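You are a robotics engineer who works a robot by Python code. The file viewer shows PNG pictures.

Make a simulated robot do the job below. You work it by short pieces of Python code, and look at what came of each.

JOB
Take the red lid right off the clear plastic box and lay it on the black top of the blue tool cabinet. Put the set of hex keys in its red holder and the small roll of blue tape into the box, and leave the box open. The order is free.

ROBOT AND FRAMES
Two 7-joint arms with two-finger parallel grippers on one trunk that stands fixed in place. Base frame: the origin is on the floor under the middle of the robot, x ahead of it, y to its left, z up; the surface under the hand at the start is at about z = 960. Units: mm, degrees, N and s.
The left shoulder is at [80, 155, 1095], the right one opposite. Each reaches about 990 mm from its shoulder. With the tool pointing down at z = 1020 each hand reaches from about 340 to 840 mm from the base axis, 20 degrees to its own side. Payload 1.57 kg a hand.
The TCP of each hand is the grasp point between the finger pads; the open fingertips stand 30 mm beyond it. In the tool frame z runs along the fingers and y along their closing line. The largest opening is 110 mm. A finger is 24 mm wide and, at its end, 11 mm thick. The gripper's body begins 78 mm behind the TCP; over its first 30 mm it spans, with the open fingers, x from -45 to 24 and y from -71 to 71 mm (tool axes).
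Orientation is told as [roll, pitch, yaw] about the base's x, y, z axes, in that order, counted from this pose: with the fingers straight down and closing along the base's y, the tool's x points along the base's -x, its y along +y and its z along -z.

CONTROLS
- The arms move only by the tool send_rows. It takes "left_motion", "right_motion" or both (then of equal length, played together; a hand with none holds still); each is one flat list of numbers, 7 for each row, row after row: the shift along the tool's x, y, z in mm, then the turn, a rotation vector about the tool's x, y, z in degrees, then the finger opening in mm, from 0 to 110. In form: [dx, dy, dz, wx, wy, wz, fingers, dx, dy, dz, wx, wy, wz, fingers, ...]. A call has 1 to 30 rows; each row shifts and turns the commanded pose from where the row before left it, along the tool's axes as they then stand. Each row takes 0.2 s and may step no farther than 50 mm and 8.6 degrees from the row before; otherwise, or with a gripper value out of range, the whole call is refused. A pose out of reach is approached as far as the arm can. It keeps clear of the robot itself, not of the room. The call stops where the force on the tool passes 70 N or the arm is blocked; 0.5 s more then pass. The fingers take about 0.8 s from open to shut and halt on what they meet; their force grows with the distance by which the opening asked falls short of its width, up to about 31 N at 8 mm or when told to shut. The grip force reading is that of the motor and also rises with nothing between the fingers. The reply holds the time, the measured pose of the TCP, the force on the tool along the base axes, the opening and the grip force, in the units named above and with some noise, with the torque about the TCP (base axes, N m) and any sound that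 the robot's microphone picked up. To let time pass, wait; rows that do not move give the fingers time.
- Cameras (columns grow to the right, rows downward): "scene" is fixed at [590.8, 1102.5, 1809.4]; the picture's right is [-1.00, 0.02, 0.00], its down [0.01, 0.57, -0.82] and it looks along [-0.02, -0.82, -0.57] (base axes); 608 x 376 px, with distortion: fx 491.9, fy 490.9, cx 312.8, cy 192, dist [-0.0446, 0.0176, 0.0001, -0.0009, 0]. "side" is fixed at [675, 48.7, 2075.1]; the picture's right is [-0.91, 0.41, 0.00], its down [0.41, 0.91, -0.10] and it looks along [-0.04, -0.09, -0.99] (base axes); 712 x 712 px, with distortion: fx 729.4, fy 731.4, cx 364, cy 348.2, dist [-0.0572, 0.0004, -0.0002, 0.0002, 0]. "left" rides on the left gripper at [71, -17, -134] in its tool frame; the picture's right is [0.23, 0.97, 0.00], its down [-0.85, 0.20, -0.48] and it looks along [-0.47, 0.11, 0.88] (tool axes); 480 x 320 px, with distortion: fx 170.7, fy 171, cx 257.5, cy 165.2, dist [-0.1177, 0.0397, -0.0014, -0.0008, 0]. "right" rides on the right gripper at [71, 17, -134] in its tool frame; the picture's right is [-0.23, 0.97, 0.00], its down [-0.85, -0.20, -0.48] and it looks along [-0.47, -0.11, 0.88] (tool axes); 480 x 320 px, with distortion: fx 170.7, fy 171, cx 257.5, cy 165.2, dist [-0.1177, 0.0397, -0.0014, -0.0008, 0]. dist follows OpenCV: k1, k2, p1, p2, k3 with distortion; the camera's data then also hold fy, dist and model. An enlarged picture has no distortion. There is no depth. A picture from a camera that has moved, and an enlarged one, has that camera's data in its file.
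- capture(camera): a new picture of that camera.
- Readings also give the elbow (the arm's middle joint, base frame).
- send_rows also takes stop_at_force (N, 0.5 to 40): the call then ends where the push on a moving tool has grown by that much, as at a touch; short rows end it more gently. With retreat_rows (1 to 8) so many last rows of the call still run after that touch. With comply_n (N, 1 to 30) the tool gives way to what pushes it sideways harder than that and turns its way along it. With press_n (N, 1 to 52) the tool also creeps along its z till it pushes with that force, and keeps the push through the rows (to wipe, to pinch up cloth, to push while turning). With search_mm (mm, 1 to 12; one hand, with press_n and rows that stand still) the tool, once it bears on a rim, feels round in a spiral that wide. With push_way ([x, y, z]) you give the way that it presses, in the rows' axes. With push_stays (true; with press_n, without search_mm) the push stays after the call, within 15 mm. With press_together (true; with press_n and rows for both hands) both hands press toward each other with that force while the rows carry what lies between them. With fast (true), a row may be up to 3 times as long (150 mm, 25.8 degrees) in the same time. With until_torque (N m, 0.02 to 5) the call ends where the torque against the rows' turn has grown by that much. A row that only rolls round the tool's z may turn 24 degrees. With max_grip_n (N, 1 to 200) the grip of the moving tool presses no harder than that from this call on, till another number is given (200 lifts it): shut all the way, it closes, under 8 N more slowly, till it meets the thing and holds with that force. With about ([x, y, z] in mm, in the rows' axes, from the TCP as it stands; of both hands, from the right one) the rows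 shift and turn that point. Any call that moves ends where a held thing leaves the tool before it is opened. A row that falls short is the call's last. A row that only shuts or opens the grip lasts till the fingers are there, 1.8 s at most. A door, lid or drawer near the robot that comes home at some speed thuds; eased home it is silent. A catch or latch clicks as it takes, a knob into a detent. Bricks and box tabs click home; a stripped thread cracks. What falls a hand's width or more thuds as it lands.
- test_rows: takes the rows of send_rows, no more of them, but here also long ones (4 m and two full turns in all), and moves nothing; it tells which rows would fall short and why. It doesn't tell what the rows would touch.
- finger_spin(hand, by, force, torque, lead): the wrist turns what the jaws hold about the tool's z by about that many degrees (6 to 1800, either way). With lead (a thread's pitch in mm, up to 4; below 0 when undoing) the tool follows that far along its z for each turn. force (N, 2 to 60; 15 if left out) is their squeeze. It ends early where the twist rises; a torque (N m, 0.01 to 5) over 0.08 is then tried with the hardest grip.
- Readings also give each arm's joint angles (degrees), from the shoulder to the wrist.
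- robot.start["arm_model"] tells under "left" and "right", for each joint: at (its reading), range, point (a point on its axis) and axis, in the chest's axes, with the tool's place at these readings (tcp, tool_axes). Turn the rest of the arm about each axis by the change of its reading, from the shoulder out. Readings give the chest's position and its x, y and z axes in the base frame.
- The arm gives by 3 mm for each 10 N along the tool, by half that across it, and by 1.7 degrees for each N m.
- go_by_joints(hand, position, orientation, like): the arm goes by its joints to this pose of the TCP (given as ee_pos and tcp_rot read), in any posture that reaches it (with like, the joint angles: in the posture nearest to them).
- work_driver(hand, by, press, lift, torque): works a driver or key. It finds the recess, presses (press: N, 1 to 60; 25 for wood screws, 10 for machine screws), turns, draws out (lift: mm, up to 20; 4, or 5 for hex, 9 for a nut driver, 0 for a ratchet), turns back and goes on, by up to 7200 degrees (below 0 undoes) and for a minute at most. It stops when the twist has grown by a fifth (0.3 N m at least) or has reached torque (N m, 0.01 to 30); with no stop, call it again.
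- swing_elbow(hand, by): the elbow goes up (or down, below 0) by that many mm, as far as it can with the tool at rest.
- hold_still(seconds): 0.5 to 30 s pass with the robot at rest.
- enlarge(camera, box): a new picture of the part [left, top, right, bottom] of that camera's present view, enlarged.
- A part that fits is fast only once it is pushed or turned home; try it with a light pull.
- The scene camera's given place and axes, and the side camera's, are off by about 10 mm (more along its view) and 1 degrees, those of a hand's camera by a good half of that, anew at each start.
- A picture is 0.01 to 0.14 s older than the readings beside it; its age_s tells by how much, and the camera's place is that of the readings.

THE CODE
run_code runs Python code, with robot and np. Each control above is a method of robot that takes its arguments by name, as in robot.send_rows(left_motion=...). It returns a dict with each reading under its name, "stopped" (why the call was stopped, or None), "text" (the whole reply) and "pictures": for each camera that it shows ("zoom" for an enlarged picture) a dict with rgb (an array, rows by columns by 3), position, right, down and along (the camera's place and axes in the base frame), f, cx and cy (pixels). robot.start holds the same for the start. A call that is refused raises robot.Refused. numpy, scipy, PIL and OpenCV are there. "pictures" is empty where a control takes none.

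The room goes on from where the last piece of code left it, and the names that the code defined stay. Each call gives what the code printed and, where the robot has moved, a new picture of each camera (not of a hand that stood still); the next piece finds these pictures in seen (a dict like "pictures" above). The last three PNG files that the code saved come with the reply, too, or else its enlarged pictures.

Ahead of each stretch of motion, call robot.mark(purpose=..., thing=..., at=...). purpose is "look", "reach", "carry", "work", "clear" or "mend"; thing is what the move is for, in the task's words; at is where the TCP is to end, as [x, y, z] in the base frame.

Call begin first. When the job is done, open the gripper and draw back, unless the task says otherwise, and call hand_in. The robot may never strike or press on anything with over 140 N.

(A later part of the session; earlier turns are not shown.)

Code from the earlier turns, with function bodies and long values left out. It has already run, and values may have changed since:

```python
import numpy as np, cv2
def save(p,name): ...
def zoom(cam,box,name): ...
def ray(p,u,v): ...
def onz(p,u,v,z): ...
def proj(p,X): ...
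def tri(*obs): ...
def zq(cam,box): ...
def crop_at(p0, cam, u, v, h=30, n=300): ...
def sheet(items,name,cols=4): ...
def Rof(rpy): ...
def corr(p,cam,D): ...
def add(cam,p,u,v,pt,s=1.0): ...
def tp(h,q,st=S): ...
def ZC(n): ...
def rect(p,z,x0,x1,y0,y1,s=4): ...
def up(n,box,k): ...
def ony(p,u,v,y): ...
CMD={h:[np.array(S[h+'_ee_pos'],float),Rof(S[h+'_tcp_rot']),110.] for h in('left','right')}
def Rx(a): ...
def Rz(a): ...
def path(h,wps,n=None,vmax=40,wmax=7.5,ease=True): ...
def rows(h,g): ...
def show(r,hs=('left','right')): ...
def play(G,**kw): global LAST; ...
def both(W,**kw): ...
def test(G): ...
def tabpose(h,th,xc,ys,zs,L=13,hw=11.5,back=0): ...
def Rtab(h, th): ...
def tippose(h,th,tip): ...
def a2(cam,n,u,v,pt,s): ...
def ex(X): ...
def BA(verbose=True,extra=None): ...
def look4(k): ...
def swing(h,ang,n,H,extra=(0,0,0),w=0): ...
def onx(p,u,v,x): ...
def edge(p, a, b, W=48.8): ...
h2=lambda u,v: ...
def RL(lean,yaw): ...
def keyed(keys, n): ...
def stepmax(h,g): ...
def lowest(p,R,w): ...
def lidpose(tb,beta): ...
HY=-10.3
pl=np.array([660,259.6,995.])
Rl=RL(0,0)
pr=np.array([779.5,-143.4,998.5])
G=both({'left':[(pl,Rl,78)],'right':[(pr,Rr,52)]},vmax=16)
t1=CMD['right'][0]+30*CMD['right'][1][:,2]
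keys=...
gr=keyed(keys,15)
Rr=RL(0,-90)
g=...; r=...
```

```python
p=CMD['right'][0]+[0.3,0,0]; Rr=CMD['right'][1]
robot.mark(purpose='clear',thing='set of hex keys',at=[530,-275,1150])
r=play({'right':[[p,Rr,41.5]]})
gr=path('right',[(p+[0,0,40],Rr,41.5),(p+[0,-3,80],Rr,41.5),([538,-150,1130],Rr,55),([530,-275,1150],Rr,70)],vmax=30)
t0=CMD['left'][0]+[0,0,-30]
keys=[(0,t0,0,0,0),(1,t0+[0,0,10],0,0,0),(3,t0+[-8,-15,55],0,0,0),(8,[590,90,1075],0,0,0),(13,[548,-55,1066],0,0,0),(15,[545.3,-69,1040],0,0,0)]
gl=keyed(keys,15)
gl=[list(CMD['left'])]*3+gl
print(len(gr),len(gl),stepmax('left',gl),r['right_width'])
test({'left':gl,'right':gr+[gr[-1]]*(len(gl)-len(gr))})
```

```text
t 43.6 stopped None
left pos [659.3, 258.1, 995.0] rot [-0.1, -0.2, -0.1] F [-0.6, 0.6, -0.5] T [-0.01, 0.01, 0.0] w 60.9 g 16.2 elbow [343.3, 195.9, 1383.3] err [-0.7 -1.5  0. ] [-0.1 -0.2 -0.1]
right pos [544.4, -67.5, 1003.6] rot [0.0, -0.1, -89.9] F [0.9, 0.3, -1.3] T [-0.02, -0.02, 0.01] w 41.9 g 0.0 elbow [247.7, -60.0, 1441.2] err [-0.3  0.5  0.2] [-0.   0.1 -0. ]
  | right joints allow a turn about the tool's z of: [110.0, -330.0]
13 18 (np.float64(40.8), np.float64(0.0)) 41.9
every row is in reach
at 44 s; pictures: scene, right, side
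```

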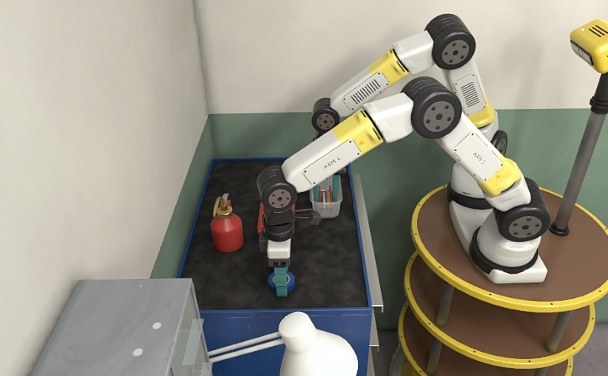

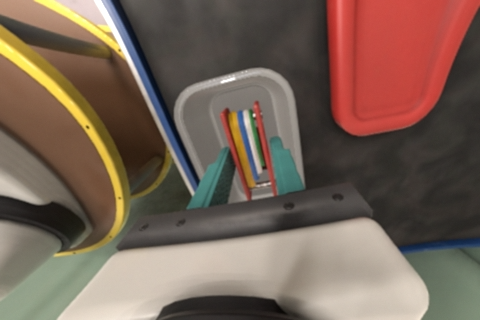

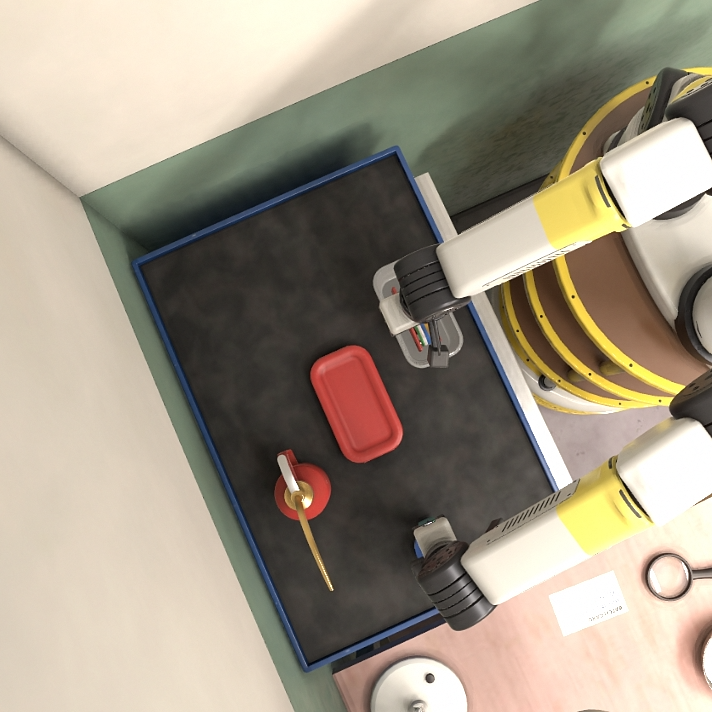

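```python
robot.mark(purpose='carry',thing='small roll of blue tape',at=[545,-69,1027])
r=play({'left':gl,'right':gr}); ST14=r
zoom('left',[160,70,360,203],'l_in'); zoom('scene',[285,160,365,225],'sc_in3')
print(edge)
```

```text
t 48.4 stopped None
left pos [543.5, -67.6, 1070.3] rot [0.0, -0.2, -0.1] F [0.4, 0.2, -0.2] T [0.01, 0.04, -0.01] w 60.9 g 17.0 elbow [249.6, 85.4, 1443.8] err [-1.8  1.4  0.3] [-0.  -0.2 -0.1]
right pos [527.6, -273.1, 1148.8] rot [0.1, 0.0, -89.8] F [0.4, -0.5, 0.1] T [0.0, -0.01, 0.01] w 69.8 g 0.0 elbow [201.3, -165.1, 1470.3] err [-2.4  1.9 -1.2] [0.1 0.  0.1]
  | left joints allow a turn about the tool's z of: [250.0, -170.0]
  | right joints allow a turn about the tool's z of: [120.0, -250.0]
<function edge at 0x7f59189c0360>
at 48 s; pictures: scene, right, left, side, l_in.png, sc_in3.png
```

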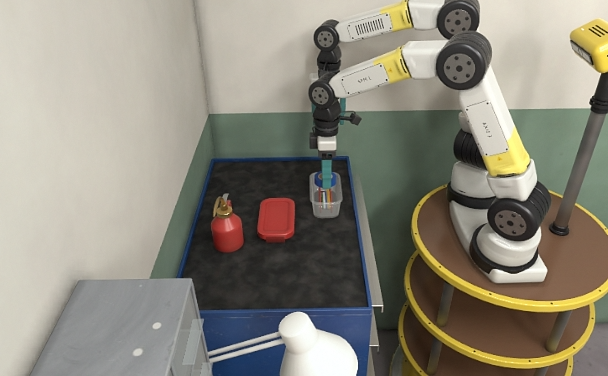

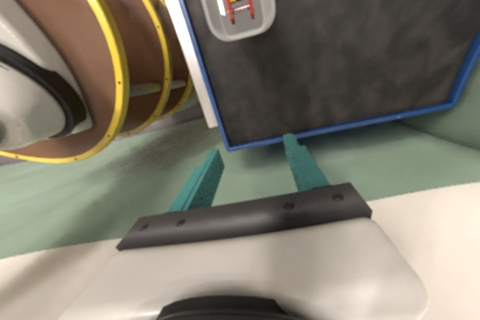

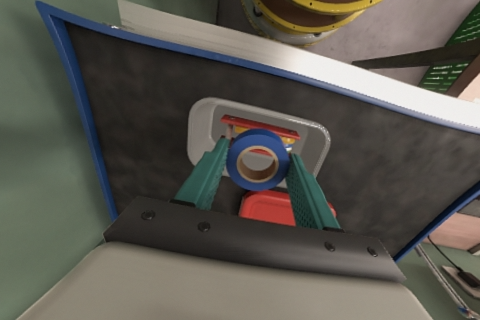

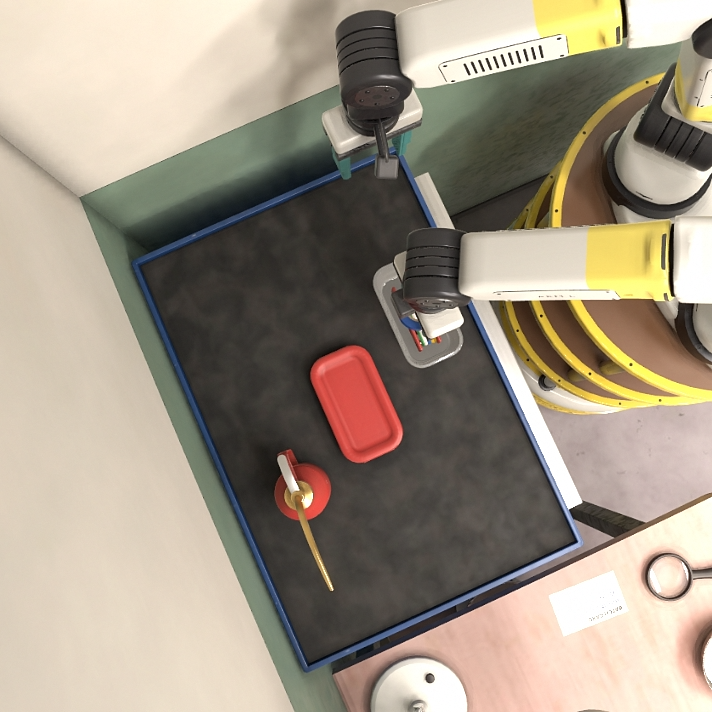

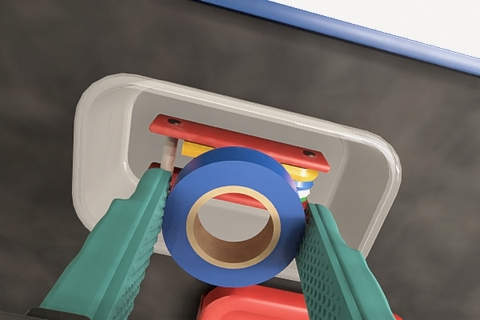

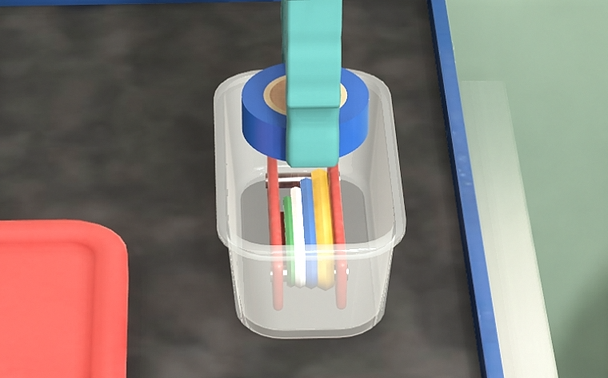

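```python
Rl=RL(0,0)
r=play({'left':path('left',[([544.8,-69,1033],Rl,0)],vmax=15)})
if not r['stopped'] and abs(r['left_wrist_force'][2])<3:
    r=play({'left':path('left',[([544.8,-69,1022],Rl,0)],vmax=3,ease=False)},stop_at_force=2.5)
zoom('left',[160,70,360,203],'l_in2'); zoom('scene',[285,160,365,225],'sc_in4')
```

```text
t 49.5 stopped None
left pos [542.0, -68.7, 1034.1] rot [0.0, -0.2, -0.1] F [-0.2, -0.6, 0.3] T [-0.02, 0.0, 0.0] w 60.9 g 17.0 elbow [260.7, 75.5, 1436.1] err [-2.8  0.3  1.1] [-0.  -0.2 -0.1]
right pos [527.9, -272.9, 1148.9] rot [0.1, 0.0, -89.9] F [0.2, -0.4, 0.6] T [-0.03, 0.02, -0.01] w 69.8 g 0.1 elbow [199.6, -168.4, 1468.4] err [-2.1  2.1 -1.1] [ 0.1  0.  -0. ]
  | left joints allow a turn about the tool's z of: [250.0, -170.0]
t 50.9 stopped stopped in row 4 (left hand): the force on the tool changed by as much as was asked; the commanded pose now lies on the row's line, as far along as the tool got
left pos [543.8, -68.2, 1024.5] rot [0.0, -0.2, -0.1] F [0.2, -1.2, -0.1] T [0.0, -0.02, 0.02] w 60.9 g 16.9 elbow [261.2, 71.7, 1434.1] err [0. 0. 0.] [0. 0. 0.]
right pos [528.0, -273.0, 1148.9] rot [0.1, 0.0, -89.9] F [0.0, 0.9, 0.2] T [-0.02, 0.01, 0.03] w 69.8 g 0.0 elbow [199.6, -168.4, 1468.4] err [-2.   2.  -1.1] [ 0.1  0.  -0. ]
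  | left joints allow a turn about the tool's z of: [250.0, -170.0]
  | stopped in row 4 (left hand): the force on the tool changed by as much as was asked; the commanded pose now lies on the row's line, as far along as the tool got
at 51 s; pictures: scene, left, side, l_in2.png, sc_in4.png
```

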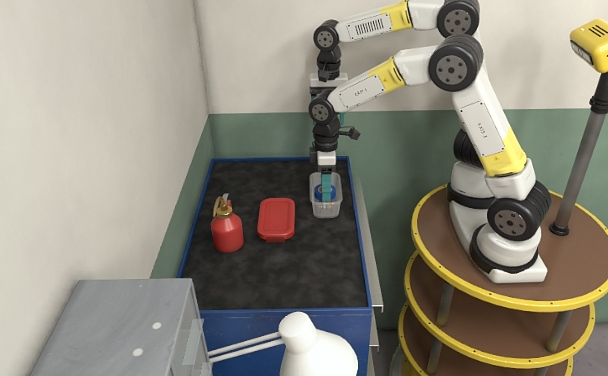

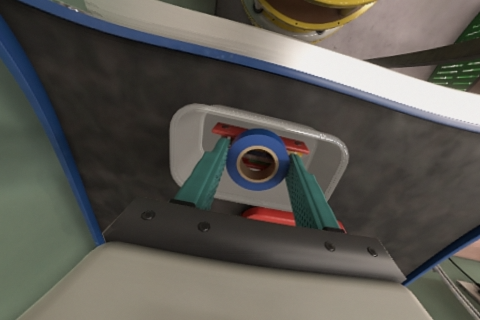

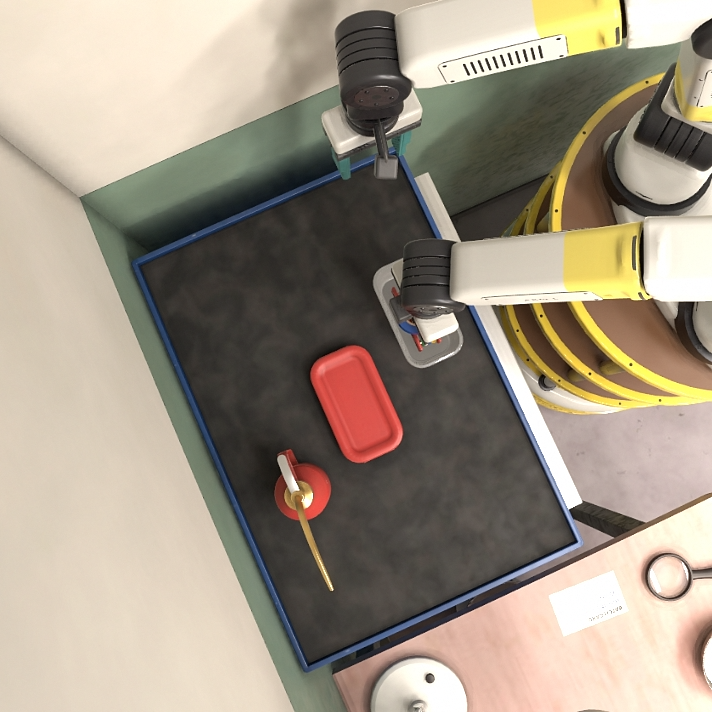

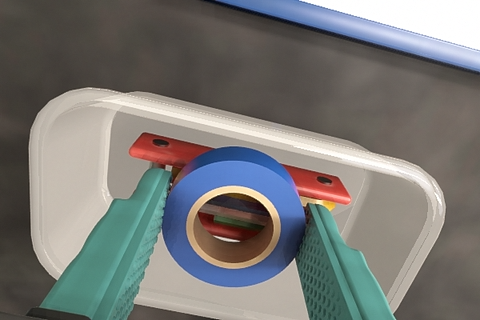

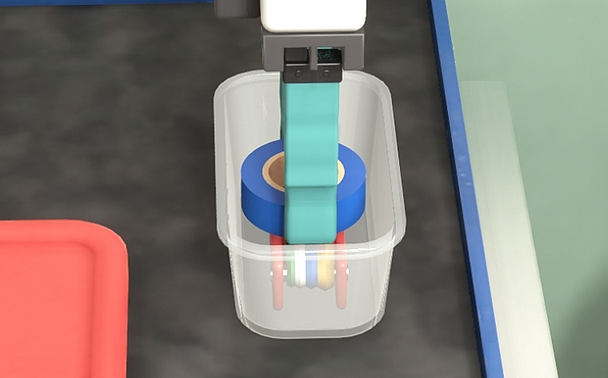

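```python
p=CMD['left'][0]; Rl=CMD['left'][1]
robot.mark(purpose='clear',thing='small roll of blue tape',at=[520,130,1170])
r=play({'left':[[p,Rl,76]]})
if r['left_width']>70:
    r=play({'left':path('left',[(p+[0,0,30],Rl,76),(p+[0,4,70],Rl,76),([533,40,1145],Rl,90),([520,130,1170],Rl,100)],vmax=32)})
zoom('scene',[245,160,355,250],'sc_end'); zoom('side',[300,240,530,470],'sd_end')
```

```text
t 51.7 stopped None
left pos [544.3, -68.6, 1025.3] rot [0.0, -0.1, -0.1] F [-0.3, 1.1, 0.6] T [-0.01, 0.01, 0.03] w 75.9 g 0.0 elbow [261.2, 71.7, 1434.1] err [ 0.5 -0.4  0.8] [ 0.   0.1 -0. ]
right pos [527.9, -273.0, 1148.9] rot [0.1, 0.0, -89.9] F [0.8, 0.0, 0.8] T [0.03, 0.03, 0.0] w 69.8 g 0.1 elbow [199.6, -168.4, 1468.4] err [-2.1  2.  -1.1] [ 0.1  0.  -0. ]
  | left joints allow a turn about the tool's z of: [250.0, -170.0]
t 55.1 stopped None
left pos [520.1, 129.4, 1170.0] rot [-0.1, 0.1, -0.4] F [0.2, 0.6, 0.7] T [0.0, 0.01, -0.03] w 100.0 g 0.0 elbow [173.3, 183.3, 1473.1] err [ 0.1 -0.6 -0. ] [-0.1  0.3 -0.3]
right pos [528.7, -272.9, 1149.1] rot [0.1, 0.0, -89.9] F [0.8, 0.5, -0.1] T [-0.01, -0.03, -0.03] w 69.8 g 0.0 elbow [199.6, -168.4, 1468.4] err [-1.3  2.1 -0.9] [ 0.1  0.  -0. ]
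  | left joints allow a turn about the tool's z of: [180.0, -170.0]
at 55 s; pictures: scene, left, side, sc_end.png, sd_end.png
```

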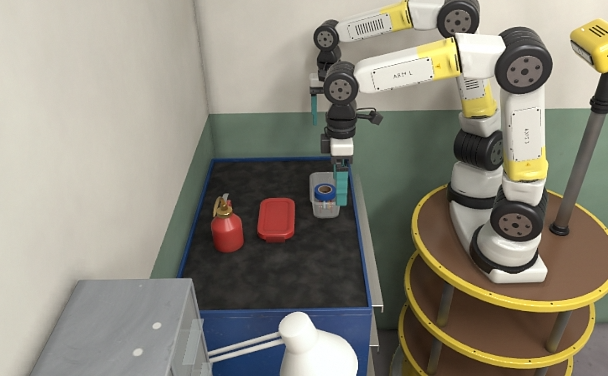

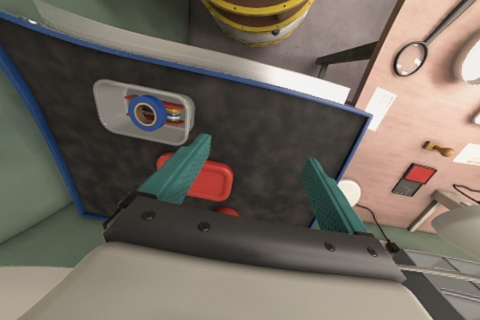

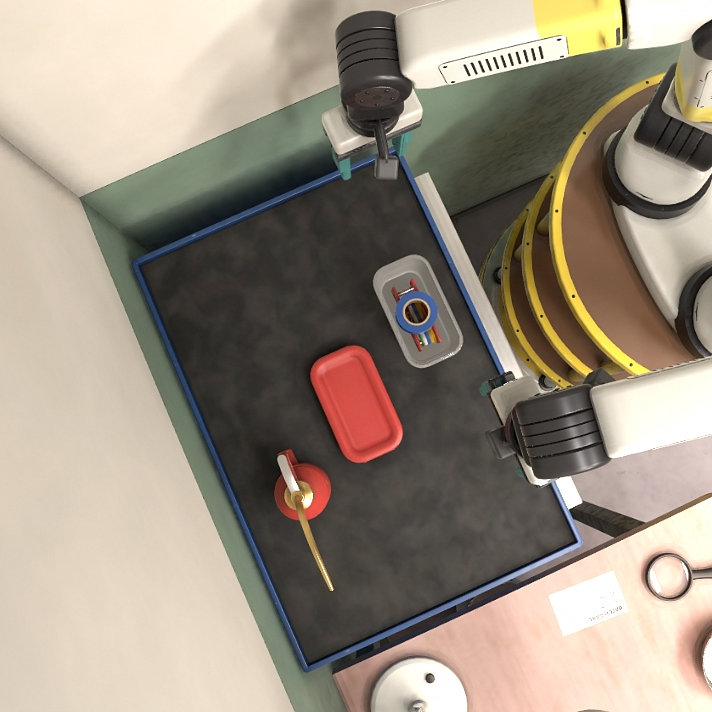

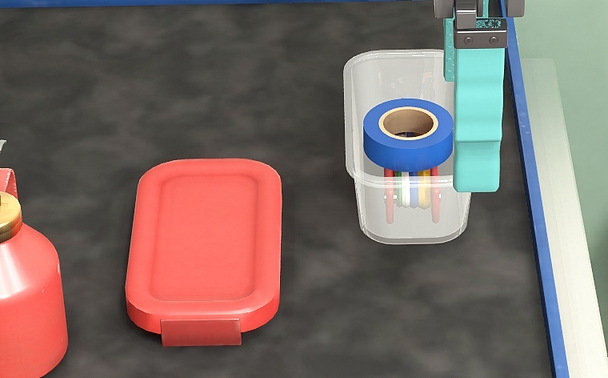

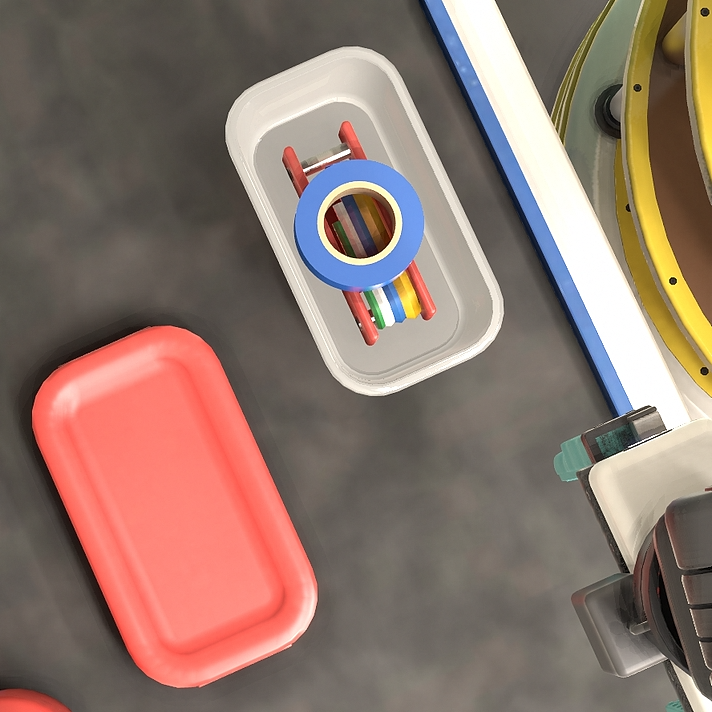

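```python
print('tape top',tri((ZC('sd_end'),360,223),(ZC('sc_end'),408,123)))
print('box rim corner',tri((ZC('sd_end'),343,47),(ZC('sc_end'),447,52)))
print('lid centre',onz(ZC('sd_end'),175,506,985).round(0))
```

```text
tape top (array([ 545.4,  -69.4, 1011.9]), [0.2, 0.2])
box rim corner (array([ 516.5, -149.7, 1017.7]), [2.1, 2.1])
lid centre [681.  17. 985.]
at 55 s; pictures: none, as the robot has not moved
```

Request:
hand_in()

```text
Handed in.
```

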